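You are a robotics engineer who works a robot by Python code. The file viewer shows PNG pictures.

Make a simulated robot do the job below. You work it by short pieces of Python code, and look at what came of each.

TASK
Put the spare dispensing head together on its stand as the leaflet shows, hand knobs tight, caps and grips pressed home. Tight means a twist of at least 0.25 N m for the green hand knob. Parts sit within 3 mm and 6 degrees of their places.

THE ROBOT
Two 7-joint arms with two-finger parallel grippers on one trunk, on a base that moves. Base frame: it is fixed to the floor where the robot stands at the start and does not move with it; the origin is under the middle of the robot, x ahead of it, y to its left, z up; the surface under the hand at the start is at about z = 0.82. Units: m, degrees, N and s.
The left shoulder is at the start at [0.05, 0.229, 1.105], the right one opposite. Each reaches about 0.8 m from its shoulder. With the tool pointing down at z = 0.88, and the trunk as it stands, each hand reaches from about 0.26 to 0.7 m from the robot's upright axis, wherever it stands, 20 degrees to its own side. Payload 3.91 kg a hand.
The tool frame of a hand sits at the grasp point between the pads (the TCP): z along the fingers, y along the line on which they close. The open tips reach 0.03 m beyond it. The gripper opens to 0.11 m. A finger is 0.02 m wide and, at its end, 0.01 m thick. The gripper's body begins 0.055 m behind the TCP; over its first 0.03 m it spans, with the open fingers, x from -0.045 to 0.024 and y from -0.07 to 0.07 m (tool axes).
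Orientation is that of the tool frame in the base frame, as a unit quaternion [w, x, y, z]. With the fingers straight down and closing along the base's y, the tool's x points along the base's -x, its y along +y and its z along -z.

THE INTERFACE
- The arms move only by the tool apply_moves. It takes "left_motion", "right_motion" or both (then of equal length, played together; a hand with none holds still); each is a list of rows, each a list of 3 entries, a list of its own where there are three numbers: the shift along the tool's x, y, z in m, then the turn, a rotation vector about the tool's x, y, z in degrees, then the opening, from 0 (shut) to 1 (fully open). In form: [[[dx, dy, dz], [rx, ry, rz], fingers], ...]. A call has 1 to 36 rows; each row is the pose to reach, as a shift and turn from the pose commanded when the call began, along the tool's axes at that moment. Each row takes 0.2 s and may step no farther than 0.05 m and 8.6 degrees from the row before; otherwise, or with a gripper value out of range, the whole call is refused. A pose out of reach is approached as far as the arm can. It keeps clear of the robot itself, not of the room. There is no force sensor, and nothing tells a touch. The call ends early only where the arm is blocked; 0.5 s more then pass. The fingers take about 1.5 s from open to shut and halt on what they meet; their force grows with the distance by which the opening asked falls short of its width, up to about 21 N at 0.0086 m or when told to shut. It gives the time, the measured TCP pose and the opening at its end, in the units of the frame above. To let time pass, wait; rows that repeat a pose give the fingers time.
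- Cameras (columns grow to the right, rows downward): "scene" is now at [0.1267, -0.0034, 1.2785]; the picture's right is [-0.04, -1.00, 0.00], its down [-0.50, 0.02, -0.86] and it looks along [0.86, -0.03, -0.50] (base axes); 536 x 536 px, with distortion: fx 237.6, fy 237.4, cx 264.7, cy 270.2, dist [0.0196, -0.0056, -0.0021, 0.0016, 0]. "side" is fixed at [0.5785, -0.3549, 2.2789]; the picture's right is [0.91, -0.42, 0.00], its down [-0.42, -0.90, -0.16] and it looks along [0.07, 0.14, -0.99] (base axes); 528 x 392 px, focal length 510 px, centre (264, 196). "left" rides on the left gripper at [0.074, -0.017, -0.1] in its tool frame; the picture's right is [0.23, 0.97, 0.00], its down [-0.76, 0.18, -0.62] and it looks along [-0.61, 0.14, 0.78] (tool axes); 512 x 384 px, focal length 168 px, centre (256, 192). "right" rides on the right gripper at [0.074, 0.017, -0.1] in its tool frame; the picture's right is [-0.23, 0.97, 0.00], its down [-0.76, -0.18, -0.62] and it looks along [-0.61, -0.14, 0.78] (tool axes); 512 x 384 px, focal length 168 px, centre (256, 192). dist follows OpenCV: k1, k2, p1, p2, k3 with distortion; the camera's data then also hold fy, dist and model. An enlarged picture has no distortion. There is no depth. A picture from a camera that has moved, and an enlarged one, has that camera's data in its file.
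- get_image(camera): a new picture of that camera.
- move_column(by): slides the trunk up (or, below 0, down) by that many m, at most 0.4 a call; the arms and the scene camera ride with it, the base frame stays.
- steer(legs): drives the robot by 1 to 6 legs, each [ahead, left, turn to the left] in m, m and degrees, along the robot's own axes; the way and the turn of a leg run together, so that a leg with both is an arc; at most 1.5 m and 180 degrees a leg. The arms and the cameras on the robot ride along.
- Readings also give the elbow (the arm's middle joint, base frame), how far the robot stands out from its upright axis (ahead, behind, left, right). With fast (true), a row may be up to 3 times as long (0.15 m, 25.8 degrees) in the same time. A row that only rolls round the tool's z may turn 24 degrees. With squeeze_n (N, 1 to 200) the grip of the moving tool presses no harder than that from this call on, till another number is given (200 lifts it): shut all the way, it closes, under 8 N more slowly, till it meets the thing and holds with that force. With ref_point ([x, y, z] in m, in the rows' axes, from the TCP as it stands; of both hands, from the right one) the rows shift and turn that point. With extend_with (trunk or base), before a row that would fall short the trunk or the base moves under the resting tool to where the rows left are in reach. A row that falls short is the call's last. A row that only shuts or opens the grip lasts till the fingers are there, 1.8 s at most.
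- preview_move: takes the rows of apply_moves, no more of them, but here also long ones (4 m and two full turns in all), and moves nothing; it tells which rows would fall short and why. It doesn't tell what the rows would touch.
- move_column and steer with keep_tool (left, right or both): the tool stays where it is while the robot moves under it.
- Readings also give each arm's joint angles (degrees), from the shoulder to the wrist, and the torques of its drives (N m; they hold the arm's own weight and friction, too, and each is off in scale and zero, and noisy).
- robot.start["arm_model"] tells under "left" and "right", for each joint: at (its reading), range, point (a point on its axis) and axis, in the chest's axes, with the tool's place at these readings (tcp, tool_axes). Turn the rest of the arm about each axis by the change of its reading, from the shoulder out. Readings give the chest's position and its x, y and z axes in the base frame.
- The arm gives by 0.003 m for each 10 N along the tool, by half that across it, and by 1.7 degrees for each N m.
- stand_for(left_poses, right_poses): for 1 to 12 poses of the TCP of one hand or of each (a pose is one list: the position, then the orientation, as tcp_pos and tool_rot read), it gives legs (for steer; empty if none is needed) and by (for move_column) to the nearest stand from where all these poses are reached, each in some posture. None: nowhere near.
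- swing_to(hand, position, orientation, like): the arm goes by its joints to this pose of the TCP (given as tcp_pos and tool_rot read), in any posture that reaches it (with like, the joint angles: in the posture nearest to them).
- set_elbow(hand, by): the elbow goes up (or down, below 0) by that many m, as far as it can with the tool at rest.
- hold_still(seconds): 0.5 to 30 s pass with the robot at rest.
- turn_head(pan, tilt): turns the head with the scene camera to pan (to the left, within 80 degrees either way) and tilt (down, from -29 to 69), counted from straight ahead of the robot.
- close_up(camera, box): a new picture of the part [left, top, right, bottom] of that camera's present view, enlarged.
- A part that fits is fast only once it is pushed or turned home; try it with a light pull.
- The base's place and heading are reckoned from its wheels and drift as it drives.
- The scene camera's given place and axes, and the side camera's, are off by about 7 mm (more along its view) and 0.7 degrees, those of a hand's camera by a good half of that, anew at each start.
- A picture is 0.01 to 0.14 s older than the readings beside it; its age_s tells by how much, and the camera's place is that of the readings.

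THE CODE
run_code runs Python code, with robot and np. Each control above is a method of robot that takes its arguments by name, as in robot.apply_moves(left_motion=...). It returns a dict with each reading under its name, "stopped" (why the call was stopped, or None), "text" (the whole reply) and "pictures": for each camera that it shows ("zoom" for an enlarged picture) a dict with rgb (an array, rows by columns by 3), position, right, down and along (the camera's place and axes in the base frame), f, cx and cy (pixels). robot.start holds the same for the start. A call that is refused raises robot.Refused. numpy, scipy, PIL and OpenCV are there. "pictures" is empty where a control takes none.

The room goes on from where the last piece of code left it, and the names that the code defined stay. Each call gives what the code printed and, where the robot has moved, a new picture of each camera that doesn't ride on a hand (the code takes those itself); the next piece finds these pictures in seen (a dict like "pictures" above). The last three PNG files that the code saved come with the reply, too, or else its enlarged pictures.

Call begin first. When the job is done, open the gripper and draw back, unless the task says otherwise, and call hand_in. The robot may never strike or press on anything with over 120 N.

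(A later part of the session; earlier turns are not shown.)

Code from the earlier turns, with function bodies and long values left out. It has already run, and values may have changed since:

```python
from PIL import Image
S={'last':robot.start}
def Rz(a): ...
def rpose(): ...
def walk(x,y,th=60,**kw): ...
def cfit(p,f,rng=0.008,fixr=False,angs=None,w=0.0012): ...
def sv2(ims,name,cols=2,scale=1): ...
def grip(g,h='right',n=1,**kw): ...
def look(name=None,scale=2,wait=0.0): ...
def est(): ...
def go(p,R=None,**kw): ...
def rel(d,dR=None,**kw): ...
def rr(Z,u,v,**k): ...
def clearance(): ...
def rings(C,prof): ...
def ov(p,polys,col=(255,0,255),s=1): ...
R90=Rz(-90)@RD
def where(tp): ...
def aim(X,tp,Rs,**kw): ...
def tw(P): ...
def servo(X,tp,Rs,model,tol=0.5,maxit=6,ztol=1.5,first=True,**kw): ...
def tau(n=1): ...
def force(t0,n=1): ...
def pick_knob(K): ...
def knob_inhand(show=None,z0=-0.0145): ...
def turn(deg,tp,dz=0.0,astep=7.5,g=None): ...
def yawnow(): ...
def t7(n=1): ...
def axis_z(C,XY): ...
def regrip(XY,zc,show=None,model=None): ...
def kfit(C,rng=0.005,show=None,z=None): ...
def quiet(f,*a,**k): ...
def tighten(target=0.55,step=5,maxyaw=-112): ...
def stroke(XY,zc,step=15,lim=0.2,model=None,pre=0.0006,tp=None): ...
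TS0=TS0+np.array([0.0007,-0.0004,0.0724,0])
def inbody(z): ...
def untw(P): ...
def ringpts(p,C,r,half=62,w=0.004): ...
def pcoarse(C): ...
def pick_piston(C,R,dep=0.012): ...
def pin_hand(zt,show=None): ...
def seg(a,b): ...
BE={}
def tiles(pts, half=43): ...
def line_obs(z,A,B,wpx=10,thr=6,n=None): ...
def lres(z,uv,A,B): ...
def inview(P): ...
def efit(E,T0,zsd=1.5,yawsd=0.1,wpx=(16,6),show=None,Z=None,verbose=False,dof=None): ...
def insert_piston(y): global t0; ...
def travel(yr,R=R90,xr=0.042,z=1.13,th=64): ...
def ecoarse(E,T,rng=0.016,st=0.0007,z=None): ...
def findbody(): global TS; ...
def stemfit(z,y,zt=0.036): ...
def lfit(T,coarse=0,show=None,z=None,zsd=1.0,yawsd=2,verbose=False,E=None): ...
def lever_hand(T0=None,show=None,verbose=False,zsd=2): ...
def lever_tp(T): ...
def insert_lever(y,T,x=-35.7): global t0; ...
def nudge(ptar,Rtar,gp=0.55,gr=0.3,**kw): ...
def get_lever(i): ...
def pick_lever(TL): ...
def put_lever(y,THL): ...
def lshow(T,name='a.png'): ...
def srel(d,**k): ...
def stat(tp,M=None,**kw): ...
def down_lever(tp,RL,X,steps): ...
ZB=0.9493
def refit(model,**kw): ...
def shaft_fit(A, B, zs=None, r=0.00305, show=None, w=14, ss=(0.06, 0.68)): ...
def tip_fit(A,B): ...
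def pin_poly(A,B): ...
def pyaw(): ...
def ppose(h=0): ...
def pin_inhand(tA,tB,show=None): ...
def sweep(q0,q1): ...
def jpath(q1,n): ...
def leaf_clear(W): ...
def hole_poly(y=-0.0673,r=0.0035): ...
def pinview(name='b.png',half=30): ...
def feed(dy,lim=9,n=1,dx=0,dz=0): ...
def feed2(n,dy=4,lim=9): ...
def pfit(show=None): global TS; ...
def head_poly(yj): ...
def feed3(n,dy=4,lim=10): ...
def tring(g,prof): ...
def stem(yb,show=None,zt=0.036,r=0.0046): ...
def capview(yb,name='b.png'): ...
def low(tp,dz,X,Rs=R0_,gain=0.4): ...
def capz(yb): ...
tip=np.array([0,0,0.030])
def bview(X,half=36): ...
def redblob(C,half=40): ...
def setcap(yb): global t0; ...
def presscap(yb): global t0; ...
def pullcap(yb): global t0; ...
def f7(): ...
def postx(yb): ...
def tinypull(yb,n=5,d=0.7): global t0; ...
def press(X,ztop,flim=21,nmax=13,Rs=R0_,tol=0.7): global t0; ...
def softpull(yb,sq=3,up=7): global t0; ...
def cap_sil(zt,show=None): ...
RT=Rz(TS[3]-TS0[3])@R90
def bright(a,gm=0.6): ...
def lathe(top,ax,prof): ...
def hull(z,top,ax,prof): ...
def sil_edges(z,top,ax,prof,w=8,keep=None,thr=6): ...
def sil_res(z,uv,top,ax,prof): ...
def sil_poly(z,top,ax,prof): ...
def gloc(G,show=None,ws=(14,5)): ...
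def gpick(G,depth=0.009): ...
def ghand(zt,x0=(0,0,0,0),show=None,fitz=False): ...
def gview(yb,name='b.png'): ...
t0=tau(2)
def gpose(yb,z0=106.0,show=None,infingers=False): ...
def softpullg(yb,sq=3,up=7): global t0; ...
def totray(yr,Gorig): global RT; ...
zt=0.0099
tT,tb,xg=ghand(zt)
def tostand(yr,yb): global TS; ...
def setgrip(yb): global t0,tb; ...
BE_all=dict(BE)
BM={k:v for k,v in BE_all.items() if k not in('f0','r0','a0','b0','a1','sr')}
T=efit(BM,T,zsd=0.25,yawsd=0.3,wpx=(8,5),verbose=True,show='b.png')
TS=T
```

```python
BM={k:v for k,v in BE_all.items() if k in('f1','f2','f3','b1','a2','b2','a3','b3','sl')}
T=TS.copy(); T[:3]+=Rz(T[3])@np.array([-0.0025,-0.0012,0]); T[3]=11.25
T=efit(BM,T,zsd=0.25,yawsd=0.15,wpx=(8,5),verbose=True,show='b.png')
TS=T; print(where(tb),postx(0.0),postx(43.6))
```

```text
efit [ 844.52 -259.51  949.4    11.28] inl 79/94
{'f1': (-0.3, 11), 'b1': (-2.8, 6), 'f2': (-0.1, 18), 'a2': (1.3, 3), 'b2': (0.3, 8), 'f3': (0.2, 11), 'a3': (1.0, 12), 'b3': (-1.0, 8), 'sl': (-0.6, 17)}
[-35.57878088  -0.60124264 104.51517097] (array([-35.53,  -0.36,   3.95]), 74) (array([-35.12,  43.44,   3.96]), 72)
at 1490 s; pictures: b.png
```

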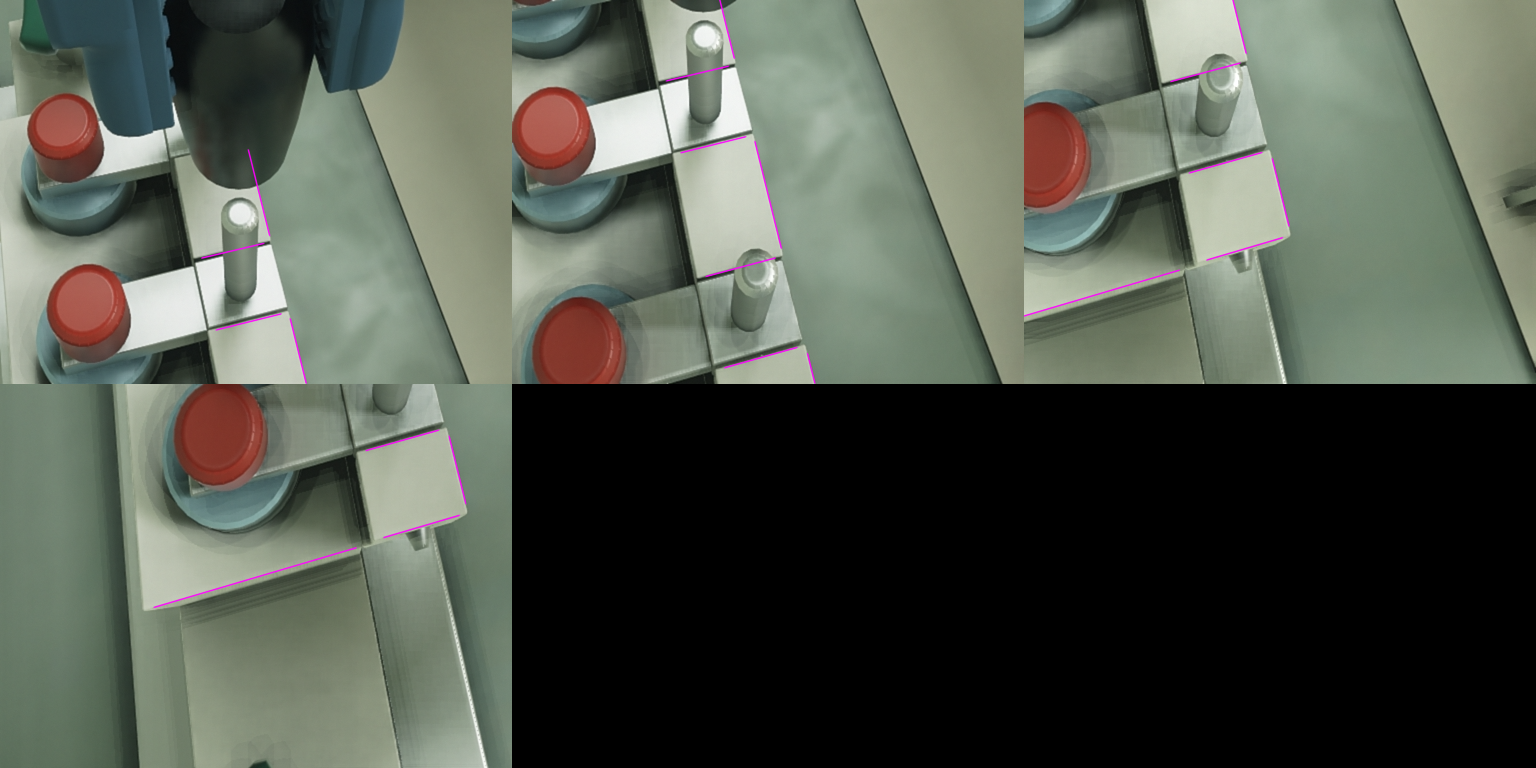

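```python
refit_old=refit
def refit(model,**kw):
    global TS
    look(); T=TS.copy(); T[2]=ZB
    T=efit(model,T,zsd=0.25,yawsd=0.12,wpx=(20,6))
    if S['inl']<45 or np.abs(T[:2]-TS[:2]).max()>0.0035:
        look('fail.png',1); raise RuntimeError('body lost %s %s'%(S['inl'],T-TS))
    TS=T; return T
BE=BM
def setgrip2(yb,X):
    global t0
    servo([X[0]/1000,X[1]/1000,0.074],tb,R90,BE,tol=0.5,maxit=4,yawsd=0.3)
    t0=tau(2)
    for i in range(16):
        zc=where(tb)[2]
        f=low(tb,2,X if zc>64 else (-35.5,X[1]))
        if f[2]<(-5.5 if where(tb)[2]>58.5 else -9): break
    ghand(zt); gview(X[1])
setgrip2(0.0,(-35.55,-0.3))
```

```text
efit [ 844.64 -257.84  949.3    11.28] inl 67/94
  off [-0.7  -1.2  -3.55] [0.12 0.37 0.21]
 efit [ 845.3  -259.36  949.33   11.32] inl 78/111
  off [0.01 1.12 2.89] [0.2  0.28 0.18]
 efit [ 845.71 -259.49  949.32   11.32] inl 61/87
  off [-0.5  -1.51  1.66] [-0.31 -0.04  0.23]
 efit [ 844.56 -258.65  949.32   11.34] inl 79/106
  off [-0.57 -0.29 -0.25] [-0.4  -0.13  0.18]
  at [-36.07  -0.53  71.46] F [-2.1 -1.2  1. ] 76
  at [-35.94  -0.13  70.63] F [-0.7 -0.6  0.6] 82
  at [-36.08  -0.22  67.35] F [ 0.6  0.2 -0.4] 77
  at [-35.87   0.12  66.91] F [-1.8 -1.4  0.4] 85
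  at [-35.78  -0.68  65.45] F [-0.7 -0.4  0.1] 69
  at [-36.25  -1.73  62.59] F [-0.5 -0.5  0. ] 56
  at [-36.27  -1.2   60.14] F [-0.9 -1.   0.3] 54
  at [-36.14  -1.21  58.74] F [-2.9 -1.2  1.2] 50
  at [-36.21   1.52  57.19] F [-1.9 -0.7  1.9] 77
  at [-35.45  -0.5   56.65] F [-0.8 -0.6 -0.9] 57
  at [-35.41  -0.87  57.04] F [-0.6 -1.1 -4.2] 59
  at [-35.36  -0.85  56.71] F [-6.6 -2.6 -4.2] 56
  at [-35.34  -0.75  56.67] F [-3.7 -0.8 -7.1] 59
  at [-35.43  -0.83  55.71] F [-11.8  -6.4  -6.4] 63
  at [-35.28  -0.82  55.65] F [-9.8 -6.3 -8.7] 64
  at [-34.96   1.29  56.97] F [-14.5  -5.8 -11.4] 81
 ghand [ 0.03 -0.13 -0.21 -0.55 -0.  ] bottom [-0.16 -0.61 60.19] 68 67
at 1503 s; pictures: scene, side, b.png
```

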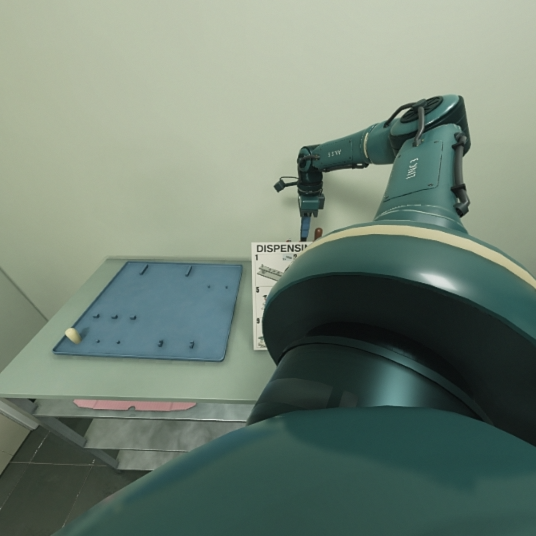

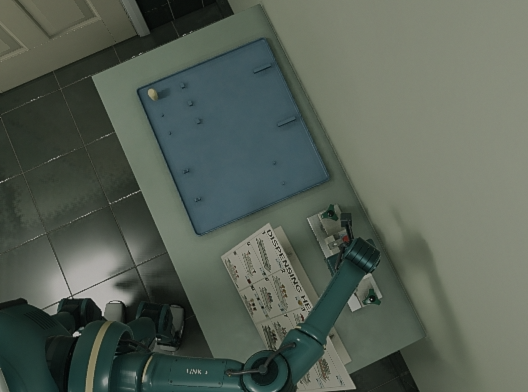

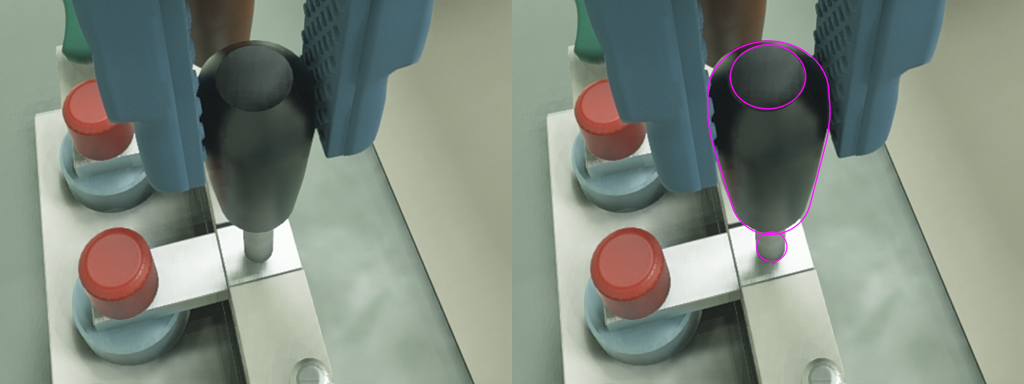

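```python
def finishgrip(yb):
    srel([0,0,8],step=0.002); grip(0.32); srel([0,0,30],step=0.01); quiet(refit,BE); print(where(tip)); I0=gpose(yb)
    press((-35.3,yb),106,flim=19,Rs=R90,tol=1.0); grip(0.32); quiet(refit,BE); I1=gpose(yb)
    Z=softpullg(yb); sv2([I0,I1]+Z,'b.png',3)
finishgrip(0.0)
```

```text
width 0.035 None
[-35.61030407   1.28721598 107.93854145]
 grip top [-3.5650e+01  4.0000e-02  1.0506e+02  1.8000e-01] 85 87
width 0.0001 None
Traceback (most recent call last):
  File "code70", line 6, in quiet
    with contextlib.redirect_stdout(b): return f(*a,**k)
                                               ~^^^^^^^^
  File "code151", line 3, in low
    w=where(tp); srel([np.clip((X[0]-w[0])*gain,-.5,.5),np.clip((X[1]-w[1])*gain,-.5,.5),-dz],step=0.002); quiet(refit,BE,yawsd=0.3); f=force(t0)
                                                                                                           ~~~~~^^^^^^^^^^^^^^^^^^^^
  File "code70", line 6, in quiet
    with contextlib.redirect_stdout(b): return f(*a,**k)
                                               ~^^^^^^^^
  File "code196", line 7, in refit
    look('fail.png',1); raise RuntimeError('body lost %s %s'%(S['inl'],T-TS))
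                        ^^^^^^^^^^^^^^^^^^^^^^^^^^^^^^^^^^^^^^^^^^^^^^^^^^^^^
RuntimeError: body lost 42 [-1.27980665e-04  7.00586862e-04 -6.44519500e-05 -1.34904265e-02]
at 1513 s; pictures: scene, side, fail.png
```

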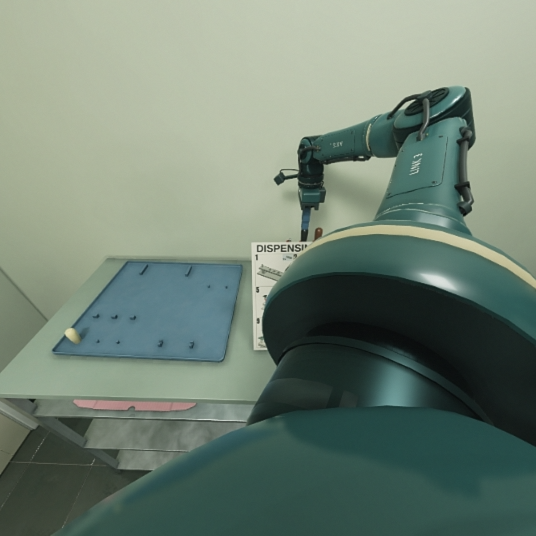

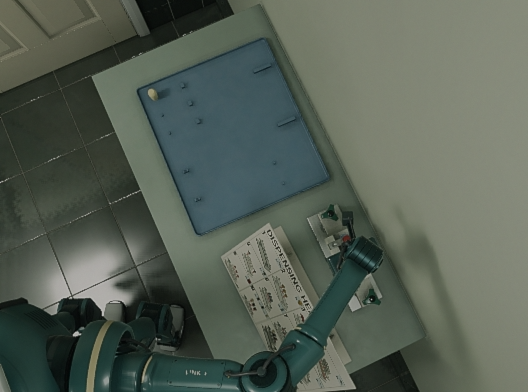

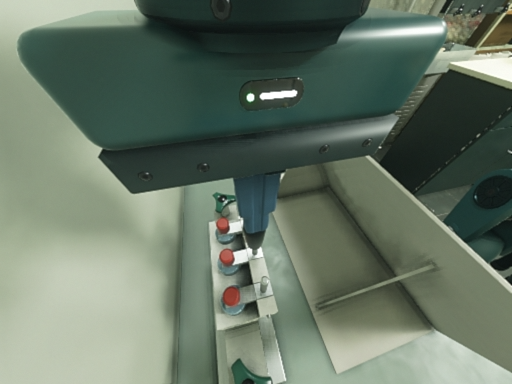

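```python
def refit(model,**kw):
    global TS
    look(); T=TS.copy(); T[2]=ZB
    T=efit(model,T,zsd=0.25,yawsd=0.12,wpx=(20,6))
    if S['inl']<35 or np.abs(T[:2]-TS[:2]).max()>0.0035: S['bad']=S.get('bad',0)+1; return TS
    TS=T; return T
quiet(refit,BE); print(S['ovt'],where(tip),force(t0))
S['ovt']+=2
while S['ovt']<26:
    f=low(tip,2,(-35.3,0),gain=0.1); S['ovt']+=2; w=where(tip)
    if f[2]<-19 or abs(w[0]+35.3)>2.5 or abs(w[1])>3.5: break
srel([0,0,S['ovt']+6],step=0.003); grip(0.32); quiet(refit,BE); I1=gpose(0.0)
Z=softpullg(0.0); sv2([I1]+Z,'b.png',2); print(S.get('bad'))
```

```text
8 [-34.93989671   1.39028015 106.47788451] [-1.  -2.1 -5.4]
  at [-35.32   1.45 104.21] F [-8.7 -7.7 -3.5] 72
  at [-3.5330e+01 -4.0000e-02  1.0409e+02] F [-10.7  -9.2  -4.9] 59
  at [-35.16   0.17 105.36] F [-12.1  -9.6  -6.6] 58
  at [-35.05   0.18 105.41] F [-12.8  -9.8  -9. ] 59
  at [-35.05   0.24 105.68] F [-12.6  -9.6 -12.4] 56
  at [-34.74   0.55 105.4 ] F [ -9.6  -7.3 -15.4] 55
  at [-34.94   0.59 105.29] F [-18.  -11.4 -12.6] 56
  at [-35.04   0.71 105.13] F [-17.  -11.  -17.9] 54
width 0.0353 None
 grip top [-3.5030e+01  5.0000e-02  1.0637e+02  3.0000e-02] 78 80
width 0.0233 None
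[-35.63  -0.34  88.01]
 grip top [-35.96  -0.67 107.66   0.55] 61 63
[3.07 0.21 6.03] [4.6 2.4 1.1]
 grip top [-32.39  -0.76 108.44  -1.6 ] 64 65
width 0.0349 None
 grip top [-34.83   0.38 106.33   0.11] 79 81
None
at 1530 s; pictures: scene, side, b.png
```

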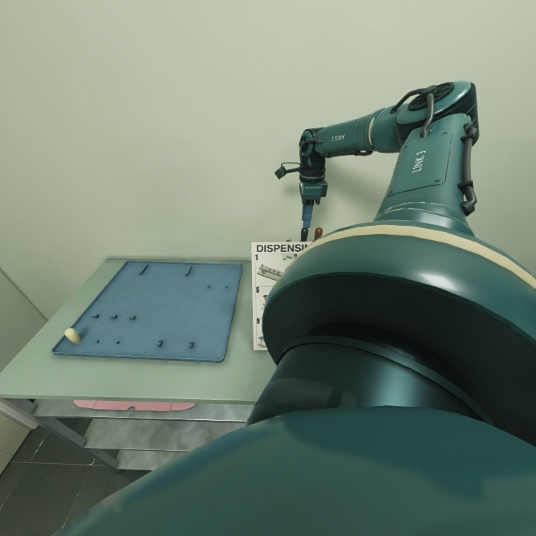

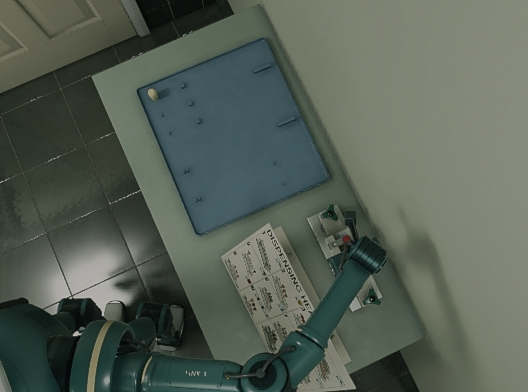

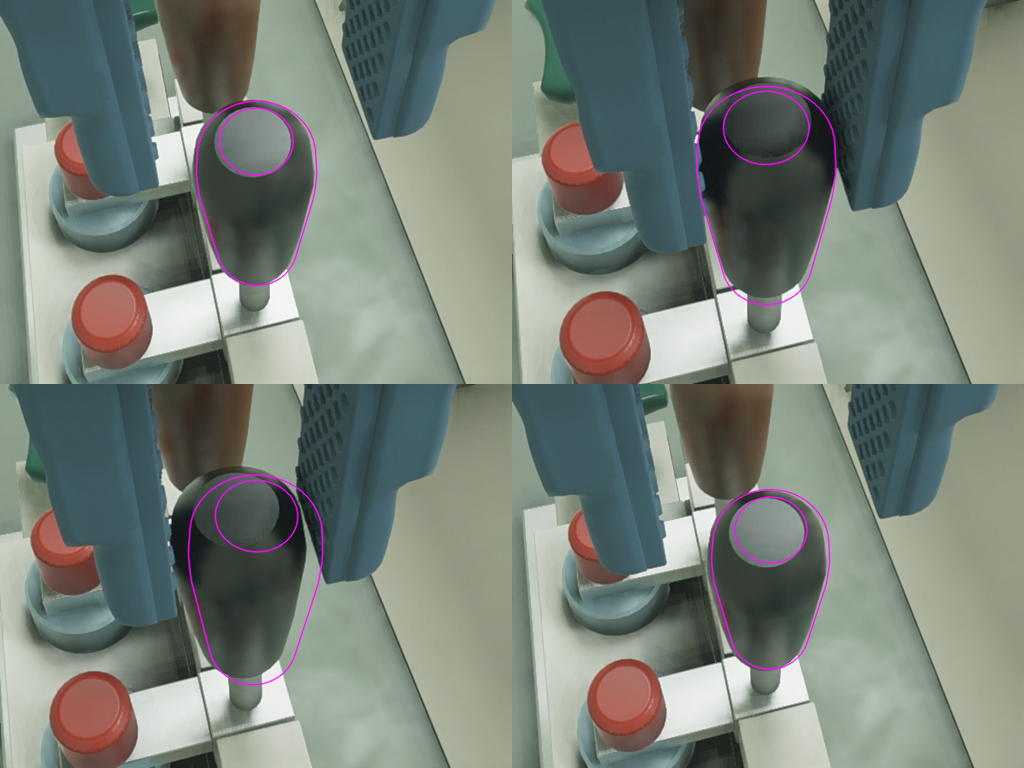

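```python
GC,z=totray(0.19,[0.498,0.267,0.8763])
```

```text
robot [-0.1175, 0.1627, 75.0] stop None
width 0.0436 None
[0.41425141 0.32965821 0.8763    ] [0.66312313 0.11701592 1.12962251]
-> [414.3 339.7 980. ] err [-1.2  0.7  0.1] ang [-0.1 -0.2 -0.1] w 0.0436 elb z 1.3588
0.44 [-10.0, 109.9, -24.3, 114.6, -84.1, 51.1, -5.7]
at 1539 s; pictures: scene, side, a.png, b.png
```

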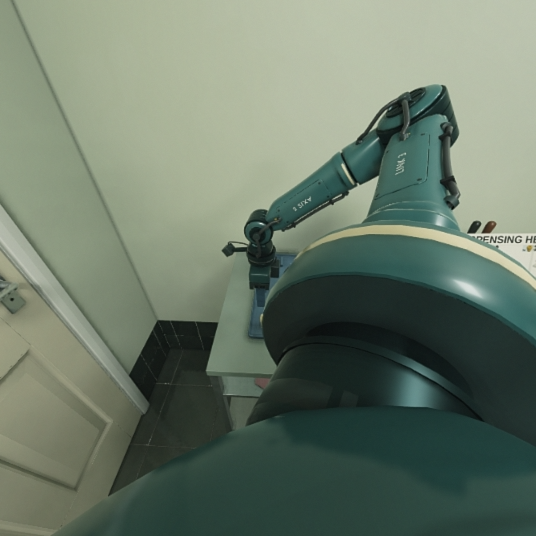

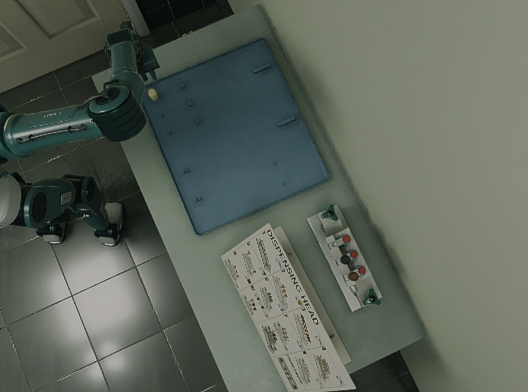

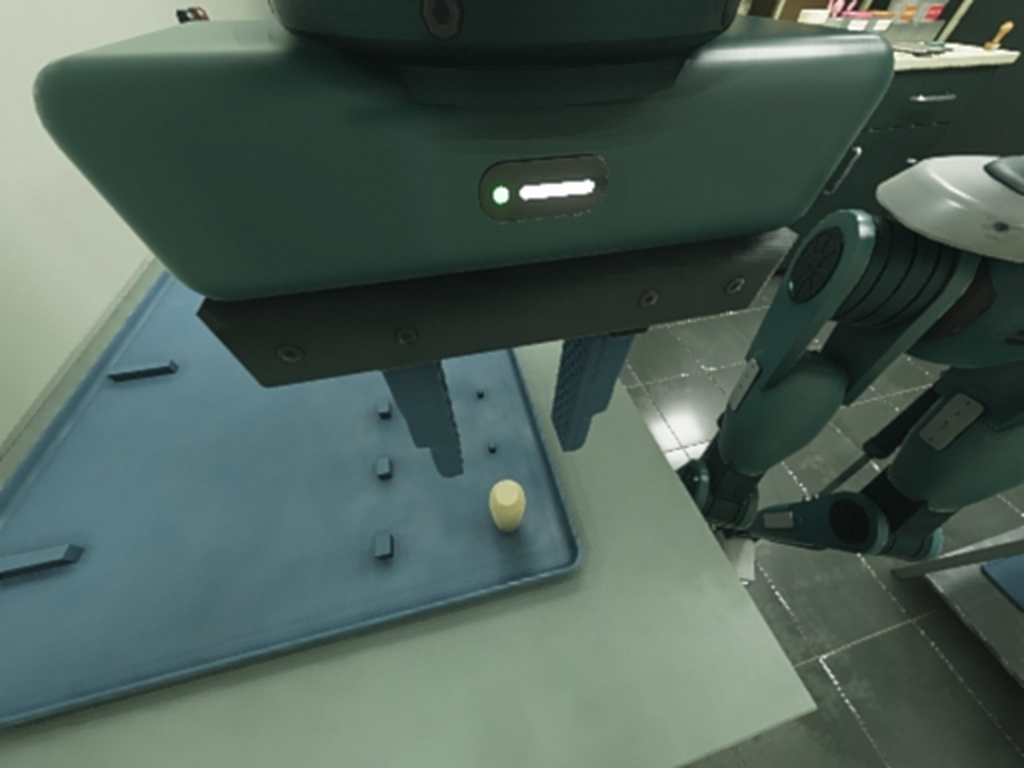

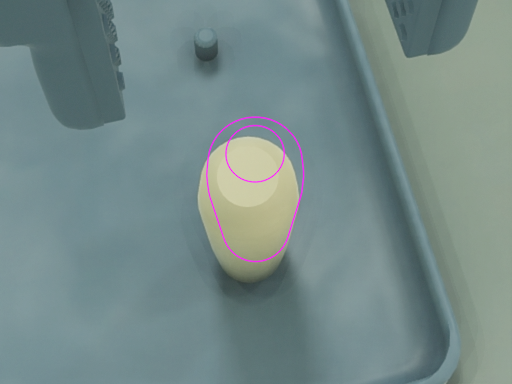

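```python
o,d=rr([z],248,177,s=1); GC=o+d*(0.8763-o[2])/d[2]; print(GC)
GC=gpick(GC); zt=est()[0][2]-0.8763; print(zt); ghand(zt,show='a.png'); ghand(zt,fitz=True)
```

```text
[0.41610912 0.3351215  0.8763    ]
 gloc [416.93 334.78 876.3 ] 56 80
 gloc [416.47 334.97 876.3 ] 80 124
 gloc [416.92 334.15 876.3 ] 48 110
  resid [ 0.12 -1.16  3.43]
 gloc [415.76 334.97 876.3 ] 103 144
  resid [ 0.93 -0.17 -2.09]
 gloc [415.47 335.65 876.3 ] 118 145
  resid [ 1.13 -0.7  -1.47]
0.00752777058066878
 ghand [ 0.95 -0.73  0.39  0.08 -0.01] bottom [ 1.29 -0.67 57.82] 59 69
 ghand [ 3.6  -0.16 -1.43 -0.29 -3.26] bottom [ 2.35 -0.41 54.55] 66 66
at 1543 s; pictures: scene, side, b.png, a.png
```

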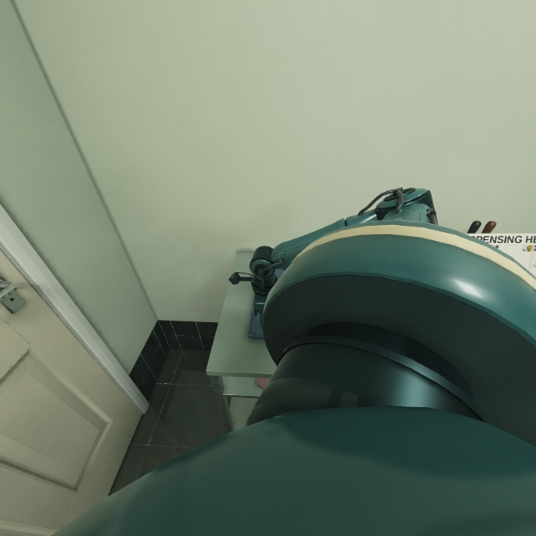

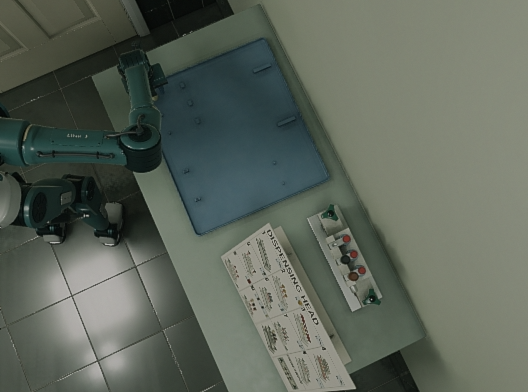

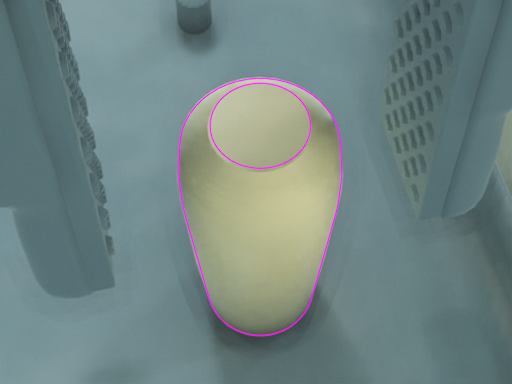

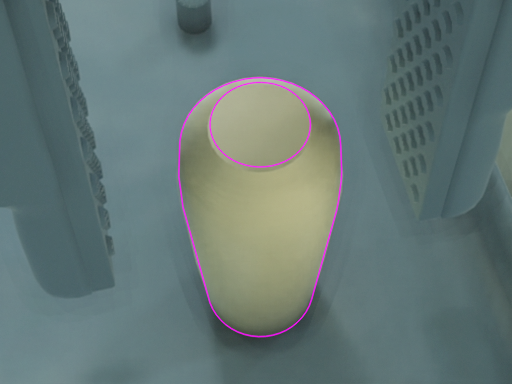

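```python
zt=0.0073
grip(0.0); look(); ghand(zt); print(est()[0][2]-0.8763)
rel([0,0,0.02],step=0.005,quiet=True); rel([0,0,0.05],step=0.015,quiet=True); look(); tT,tb,xg=ghand(zt); print(S['last']['right_gripper_width'])
assert 0.021<S['last']['right_gripper_width']<0.024
BE=BE_all
T=tostand(-0.29,43.6)
```

```text
width 0.0222 None
 ghand [ 1.07 -0.22  0.26 -0.34 -0.01] bottom [ 1.29 -0.53 57.59] 59 68
0.007522432040884763
 ghand [ 1.02 -0.28  0.49 -0.25 -0.  ] bottom [ 1.45 -0.5  57.59] 61 70
0.0222
-> [ 634.4  103.  1160. ] err [-0.8 -0.9 -5.2] ang [ 0.1  0.2 -0. ] w 0.0222 elb z 1.4171
[26.1, 126.0, -66.9, 70.0, -45.9, 73.6, -70.2]
robot [0.0735, -0.3084, 75.4] stop None
[ 0.82731704 -0.36002521  1.15513318] 0.285
-> [ 803.7 -225.5 1146.9] err [ 1.   2.2 -2.4] ang [-0.   0.2  0.1] w 0.0222 elb z 1.4062
[11.5, 120.2, -42.5, 75.3, -52.3, 73.4, -60.9] 0.276
 coarse 3.8 12.9 16.3
 efit [ 850.7  -247.36  950.37   11.39] inl 118/168
 efit [ 850.59 -247.26  950.87   11.41] inl 116/167
at 1554 s; pictures: scene, side, a.png, b.png
```

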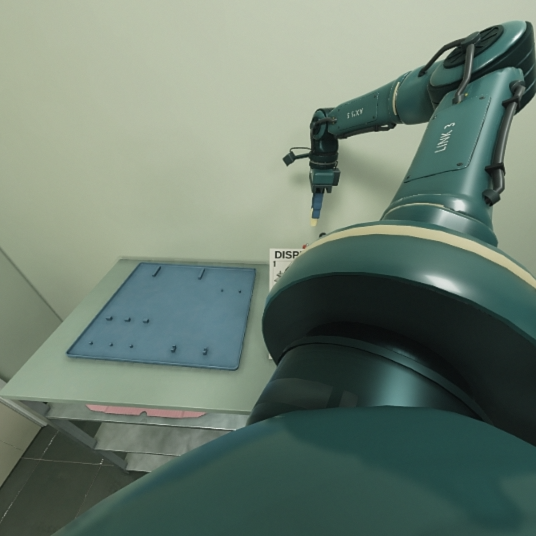

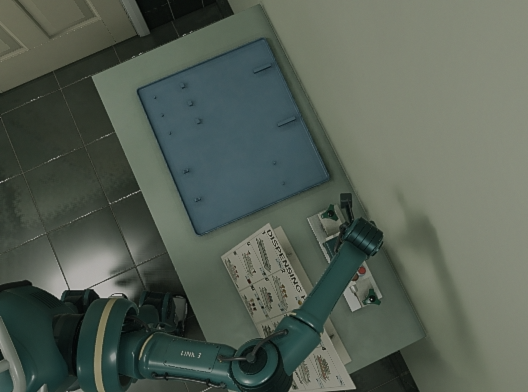

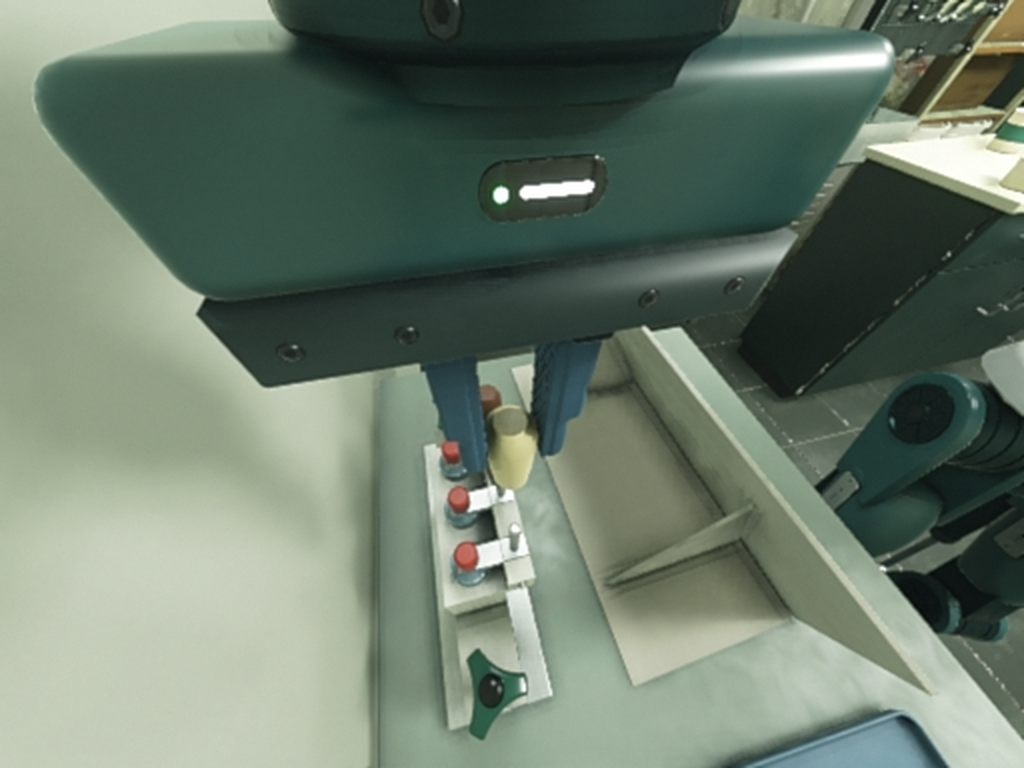

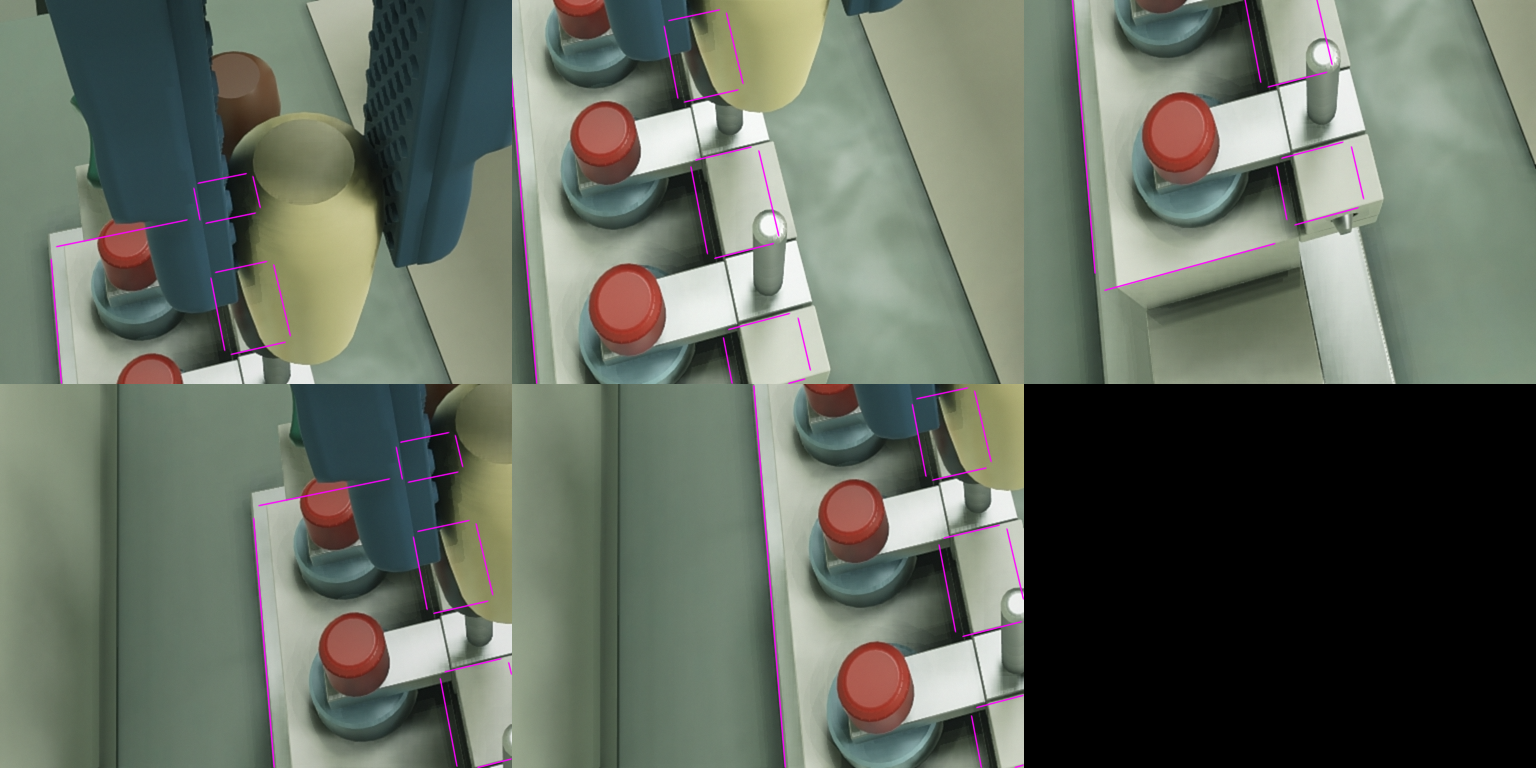

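```python
BL={k:v for k,v in BE_all.items() if k in('f2','f3','b2','a3','b3','sl')}
BL['fl']=(np.array([-0.022,0.0672,-0.0574]),np.array([0.022,0.0672,-0.0574]))
T[:3]+=Rz(T[3])@np.array([-0.005,0,0]); T[2]=ZB; TS=T; g,n=postx(43.6); print(g,n)
T[:3]+=Rz(T[3])@np.array([g[0]+35.5,g[1]-43.6,0])/1000; T[3]=11.8
T=efit(BL,T,zsd=0.25,yawsd=0.6,wpx=(8,5),verbose=True,show='b.png')
TS=T; print(where(tb),postx(43.6))
for y in (0.0436,0,):
    z=bview([0,y,0.038],25); g,uv,n=cfit(z,[0,y,0.0378,0.0065],0.003); print((g*1e3).round(2),n)
z=bview([0,0.121,-0.0075],25); g,uv,n=cfit(z,[0,0.121,-0.0075,0.009],0.004); print((g*1e3).round(2),n)
Image.fromarray(ov(z,rings(g[:3],[(g[3]*1e3,0)]))).save('a.png')
```

```text
[-35.17  42.82   3.94] 73
 efit [ 846.1  -248.32  949.31   11.9 ] inl 91/99
{'f2': (-0.2, 14), 'b2': (-2.7, 9), 'f3': (0.4, 8), 'a3': (1.1, 10), 'b3': (0.2, 9), 'sl': (0.1, 25), 'fl': (-1.1, 24)}
[-34.80469059  34.73269156 136.62463788] (array([-35.18,  43.29,   3.95]), 74)
[ 0.9  43.19 37.8   6.42] 85
[ 0.2   0.22 37.8   6.42] 88
[ 8.0000e-02  1.2114e+02 -7.5000e+00  8.5100e+00] 69
at 1554 s; pictures: b.png, a.png
```

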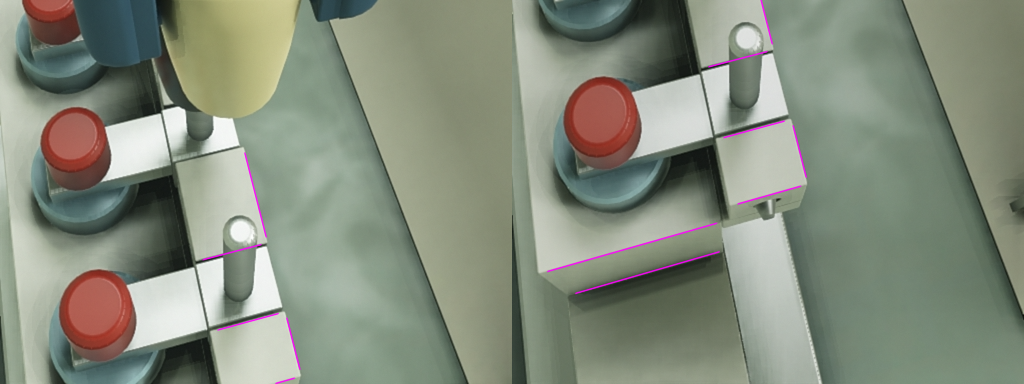

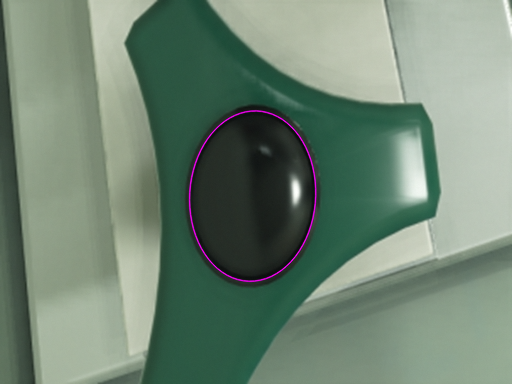

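```python
BE={k:v for k,v in BL.items() if k not in('b2','a3')}
yb=43.6
servo([-0.0353,yb/1000,0.103],tb,R90,BE,tol=0.8,maxit=3)
tT,tb,xg=ghand(zt,show='a.png'); g,n=postx(yb); print(g,n)
assert n>50 and abs(g[0]+35.4)<1.2 and abs(g[1]-yb)<1.2
setgrip2(yb,(g[0],g[1])); print(S.get('bad'))
```

```text
efit [ 846.73 -249.28  949.31   11.9 ] inl 77/77
  off [-1.93 -0.39  3.  ] [ 0.15  0.02 -0.01]
 efit [ 845.3  -249.22  949.31   11.9 ] inl 77/77
  off [-1.15  0.51  1.7 ] [0.09 0.11 0.04]
 efit [ 846.05 -249.48  949.31   11.89] inl 76/77
  off [-0.95  0.33  0.05] [ 0.15  0.17 -0.07]
 ghand [ 3.    0.15 -1.03 -0.53 -2.52] bottom [ 2.1  -0.31 55.07] 66 66
[-36.79  42.46   3.71] 51
Traceback (most recent call last):
  File "code203", line 5, in <module>
    assert n>50 and abs(g[0]+35.4)<1.2 and abs(g[1]-yb)<1.2
           ^^^^^^^^^^^^^^^^^^^^^^^^^^^^^^^^^^^^^^^^^^^^^^^^
AssertionError
at 1556 s; pictures: scene, side, a.png
```

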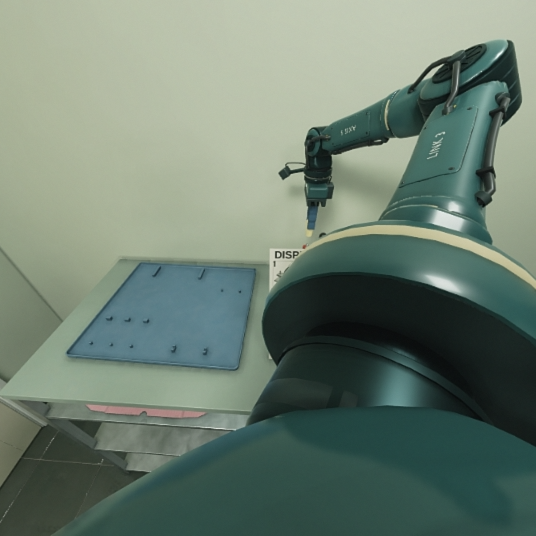

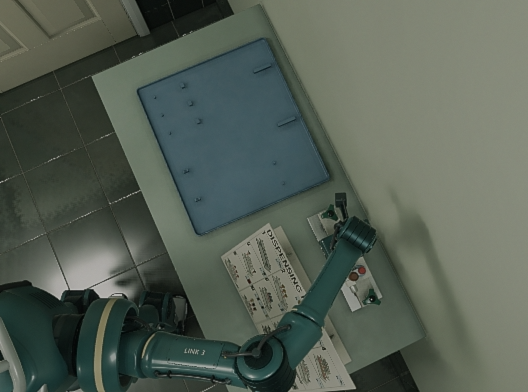

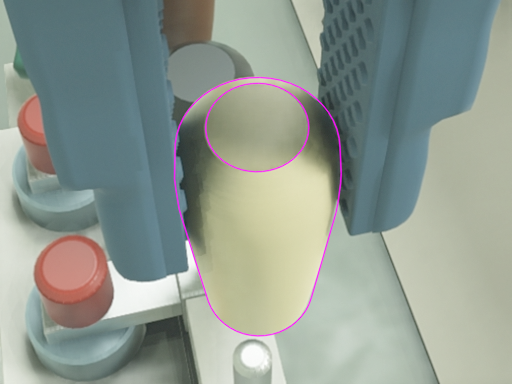

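```python
tb=np.array([0.0016,-0.00045,0.057])
setgrip2(yb,(-35.3,43.4)); print(S.get('bad'))
```

```text
efit [ 845.36 -249.19  949.32   11.9 ] inl 69/76
  off [0.74 0.64 1.41] [-0.34 -0.35 -0.03]
 efit [ 845.62 -249.57  949.31   11.91] inl 73/75
  off [-1.17 -0.62  0.37] [-0.32 -0.4  -0.01]
 efit [ 845.32 -248.48  949.32   11.92] inl 74/76
  off [-0.44 -0.3   0.74] [ 0.22  0.14 -0.04]
  at [-35.48  43.28  71.37] F [-3.4 -2.1  2.5] 70
  at [-35.28  42.59  69.5 ] F [-2.2 -2.1  0.6] 72
  at [-35.29  43.35  67.2 ] F [ 1.1  0.4 -0.9] 73
  at [-35.38  42.28  63.6 ] F [-0.1 -0.8  0.4] 71
  at [-35.95  43.58  62.21] F [-4.1 -2.6  2.6] 71
  at [-35.06  43.1   61.26] F [-1.1 -0.8  0.6] 72
  at [-35.11  42.96  58.43] F [-1.  -0.9  0.2] 71
  at [-35.    43.44  57.27] F [-1.3 -1.3  0.5] 70
  at [-35.27  44.1   57.27] F [-6.9 -3.6  1.3] 71
  at [-35.18  44.02  57.26] F [-2.  -1.8 -4.8] 71
  at [-35.14  43.84  57.31] F [-3.1 -3.7 -5.2] 72
  at [-35.15  43.98  57.31] F [-4.9 -4.1 -7.1] 73
  at [-35.19  43.86  57.3 ] F [-9.1 -7.2 -7.6] 72
  at [-35.17  43.84  57.2 ] F [ -5.5  -5.8 -11. ] 70
 ghand [ 0.93 -0.35  0.37 -0.32 -0.  ] bottom [ 1.25 -0.63 57.6 ] 64 66
None
at 1567 s; pictures: scene, side, b.png
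```

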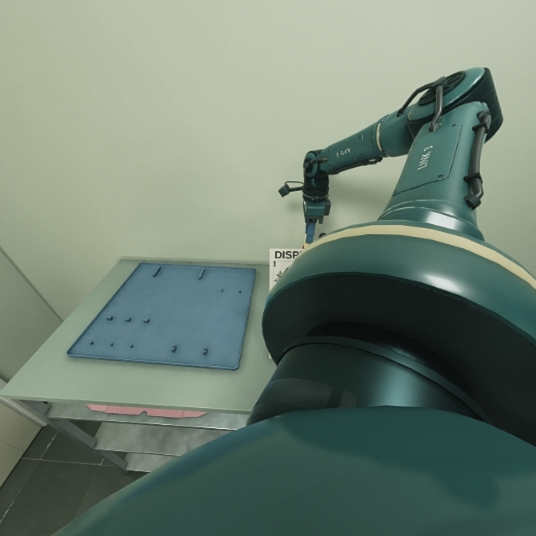

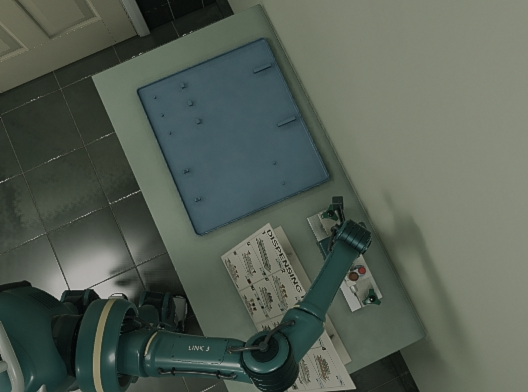

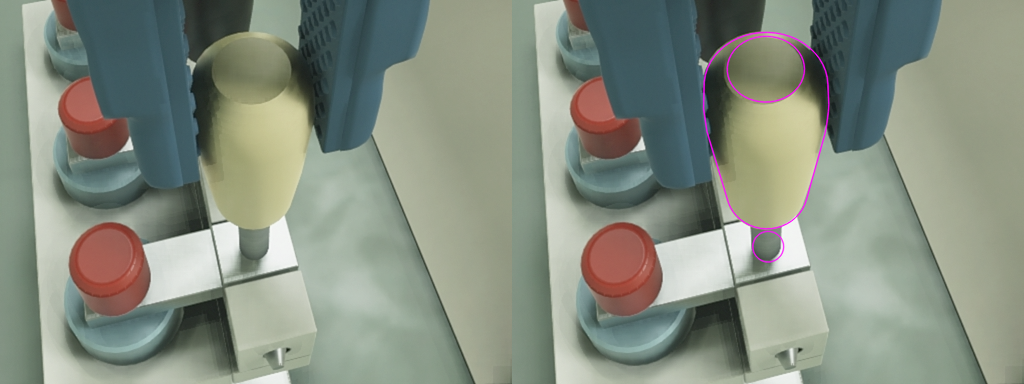

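```python
srel([0,0,9],step=0.002); grip(0.32); srel([0,0,32],step=0.01); quiet(refit,BE); print(where(tip)); I0=gpose(yb)
press((-35.2,yb),106.5,flim=20,Rs=R90,tol=0.8,nmax=14); grip(0.32); quiet(refit,BE); I1=gpose(yb)
sv2([I0,I1],'b.png',2); print(S.get('bad'))
```

```text
width 0.0355 None
[-35.45134403  42.83413775 114.16480909]
 grip top [-34.97  45.59 110.53   0.88] 57 86
width 0.0001 None
press (-35.2, 43.6) [(108.1, -1.3), (106.4, -1.6), (107.0, -3.2), (107.1, -7.1), (107.0, -8.2), (105.5, -7.8), (105.6, -13.0), (105.5, -15.3), (105.5, -17.6), (105.1, -19.8), (105.1, -21.4)] [-35.2  43.9 105.1]
width 0.0352 None
 grip top [-34.69  46.12 111.25   1.31] 56 81
None
at 1583 s; pictures: scene, side, b.png
```

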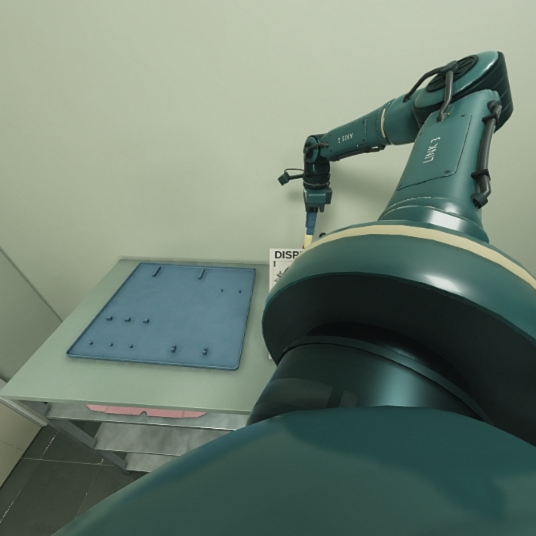

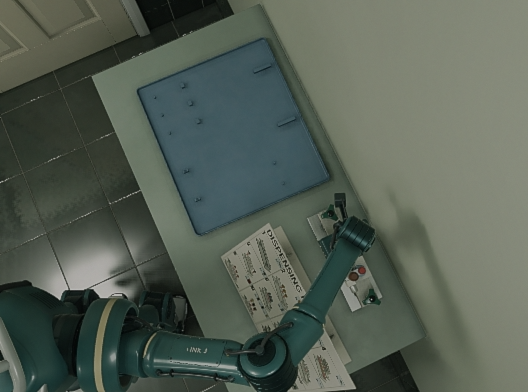

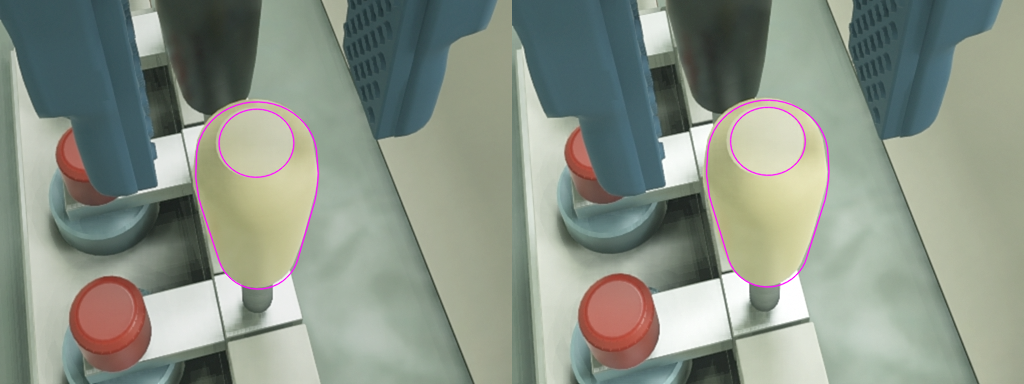

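```python
def softpullg2(yb,sq=3,up=6):
    global t0
    w=where(tip)
    if abs(w[1]-yb)>5:
        if w[2]<116: srel([0,0,118-w[2]])
        aim([-0.0357,yb/1000,0.118],tip,R90,quiet=True); quiet(refit,BE)
    quiet(servo,[-0.0357,yb/1000,0.080],tip,R90,BE,tol=0.8,maxit=3)
    for i in range(3):
        w=where(tip); srel([np.clip((-36.0-w[0])*0.7,-2,2),np.clip((yb-w[1])*0.4,-1,1),2.2],step=0.001); quiet(refit,BE)
    grip(0.0,n=2,squeeze_n=sq); quiet(refit,BE); t0=tau(1); w0=where(tip); print(w0.round(2))
    Z=[quiet(gpose,yb,infingers=True)]
    srel([0,0,up],step=0.0007); quiet(refit,BE); print((where(tip)-w0).round(2),force(t0))
    Z.append(quiet(gpose,yb,infingers=True))
    grip(0.32,squeeze_n=200); srel([0,0,26],step=0.01); quiet(refit,BE)
    Z.append(quiet(gpose,yb)); return Z
A=softpullg2(43.6); sv2(A,'b.png',3); print(S.get('bad'))
```

```text
width 0.0234 None
[-35.13  43.52  88.54]
[ 0.67 -0.35  1.92] [2.1 0.8 4. ]
width 0.0356 None
None
at 1593 s; pictures: scene, side, b.png
```

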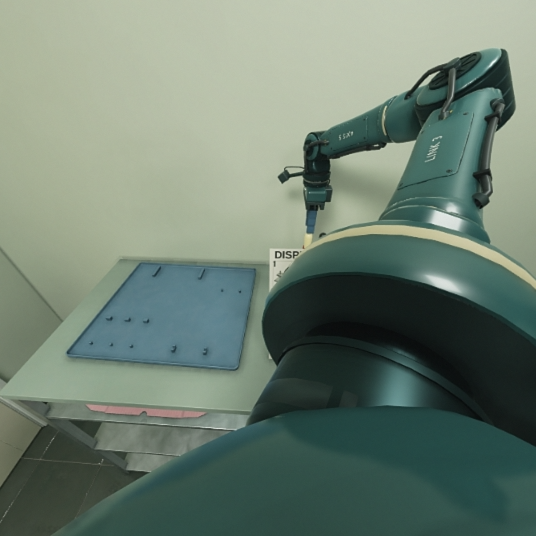

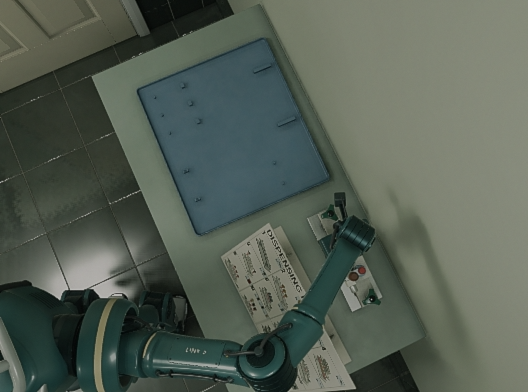

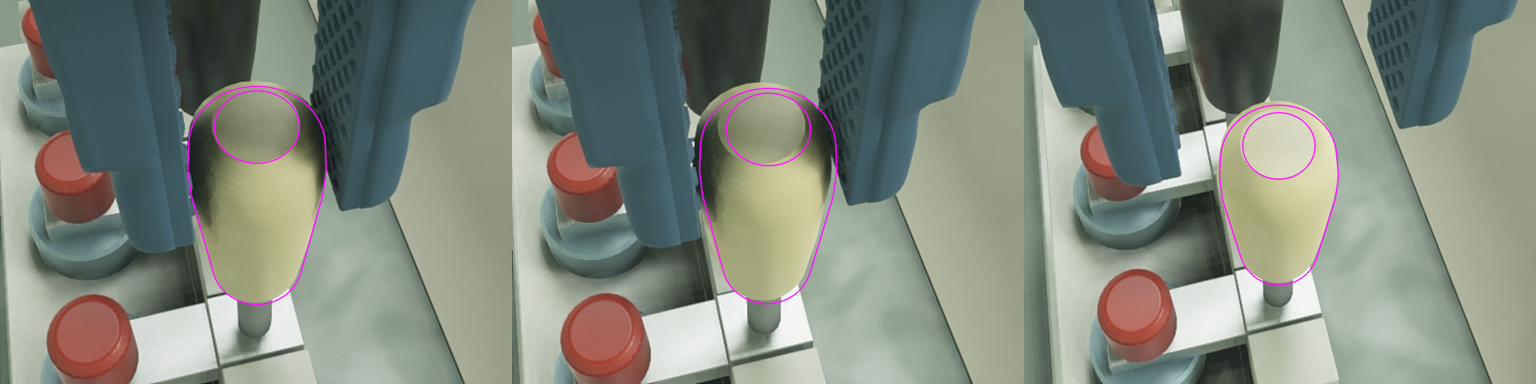

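```python
BE={k:v for k,v in BE_all.items() if k in('f1','f2','f3','b3','sl')}; BE['fl']=BL['fl']
A=softpullg2(0.0); print(S.get('bad'),S['inl'],TS)
BE={k:v for k,v in BE_all.items() if k in('f0','f1','f2','f3','a0','sr','b3','sl')}
B=softpullg2(-43.6); print(S.get('bad'),S['inl'],TS)
sv2(A+B,'b.png',3); print(clearance())
```

```text
width 0.023 None
[-34.79   0.3   87.59]
[-0.63 -1.36  5.27] [-2.1 -0.8  4.1]
width 0.0357 None
1 47 [ 0.84714138 -0.24964685  0.94930007 11.73200731]
width 0.0233 None
[-35.55 -43.96  86.29]
[0.26 0.09 3.6 ] [0.4 0.8 4.5]
width 0.0358 None
2 62 [ 0.84718719 -0.24966841  0.94936571 11.70115921]
0.238
at 1614 s; pictures: scene, side, b.png
```

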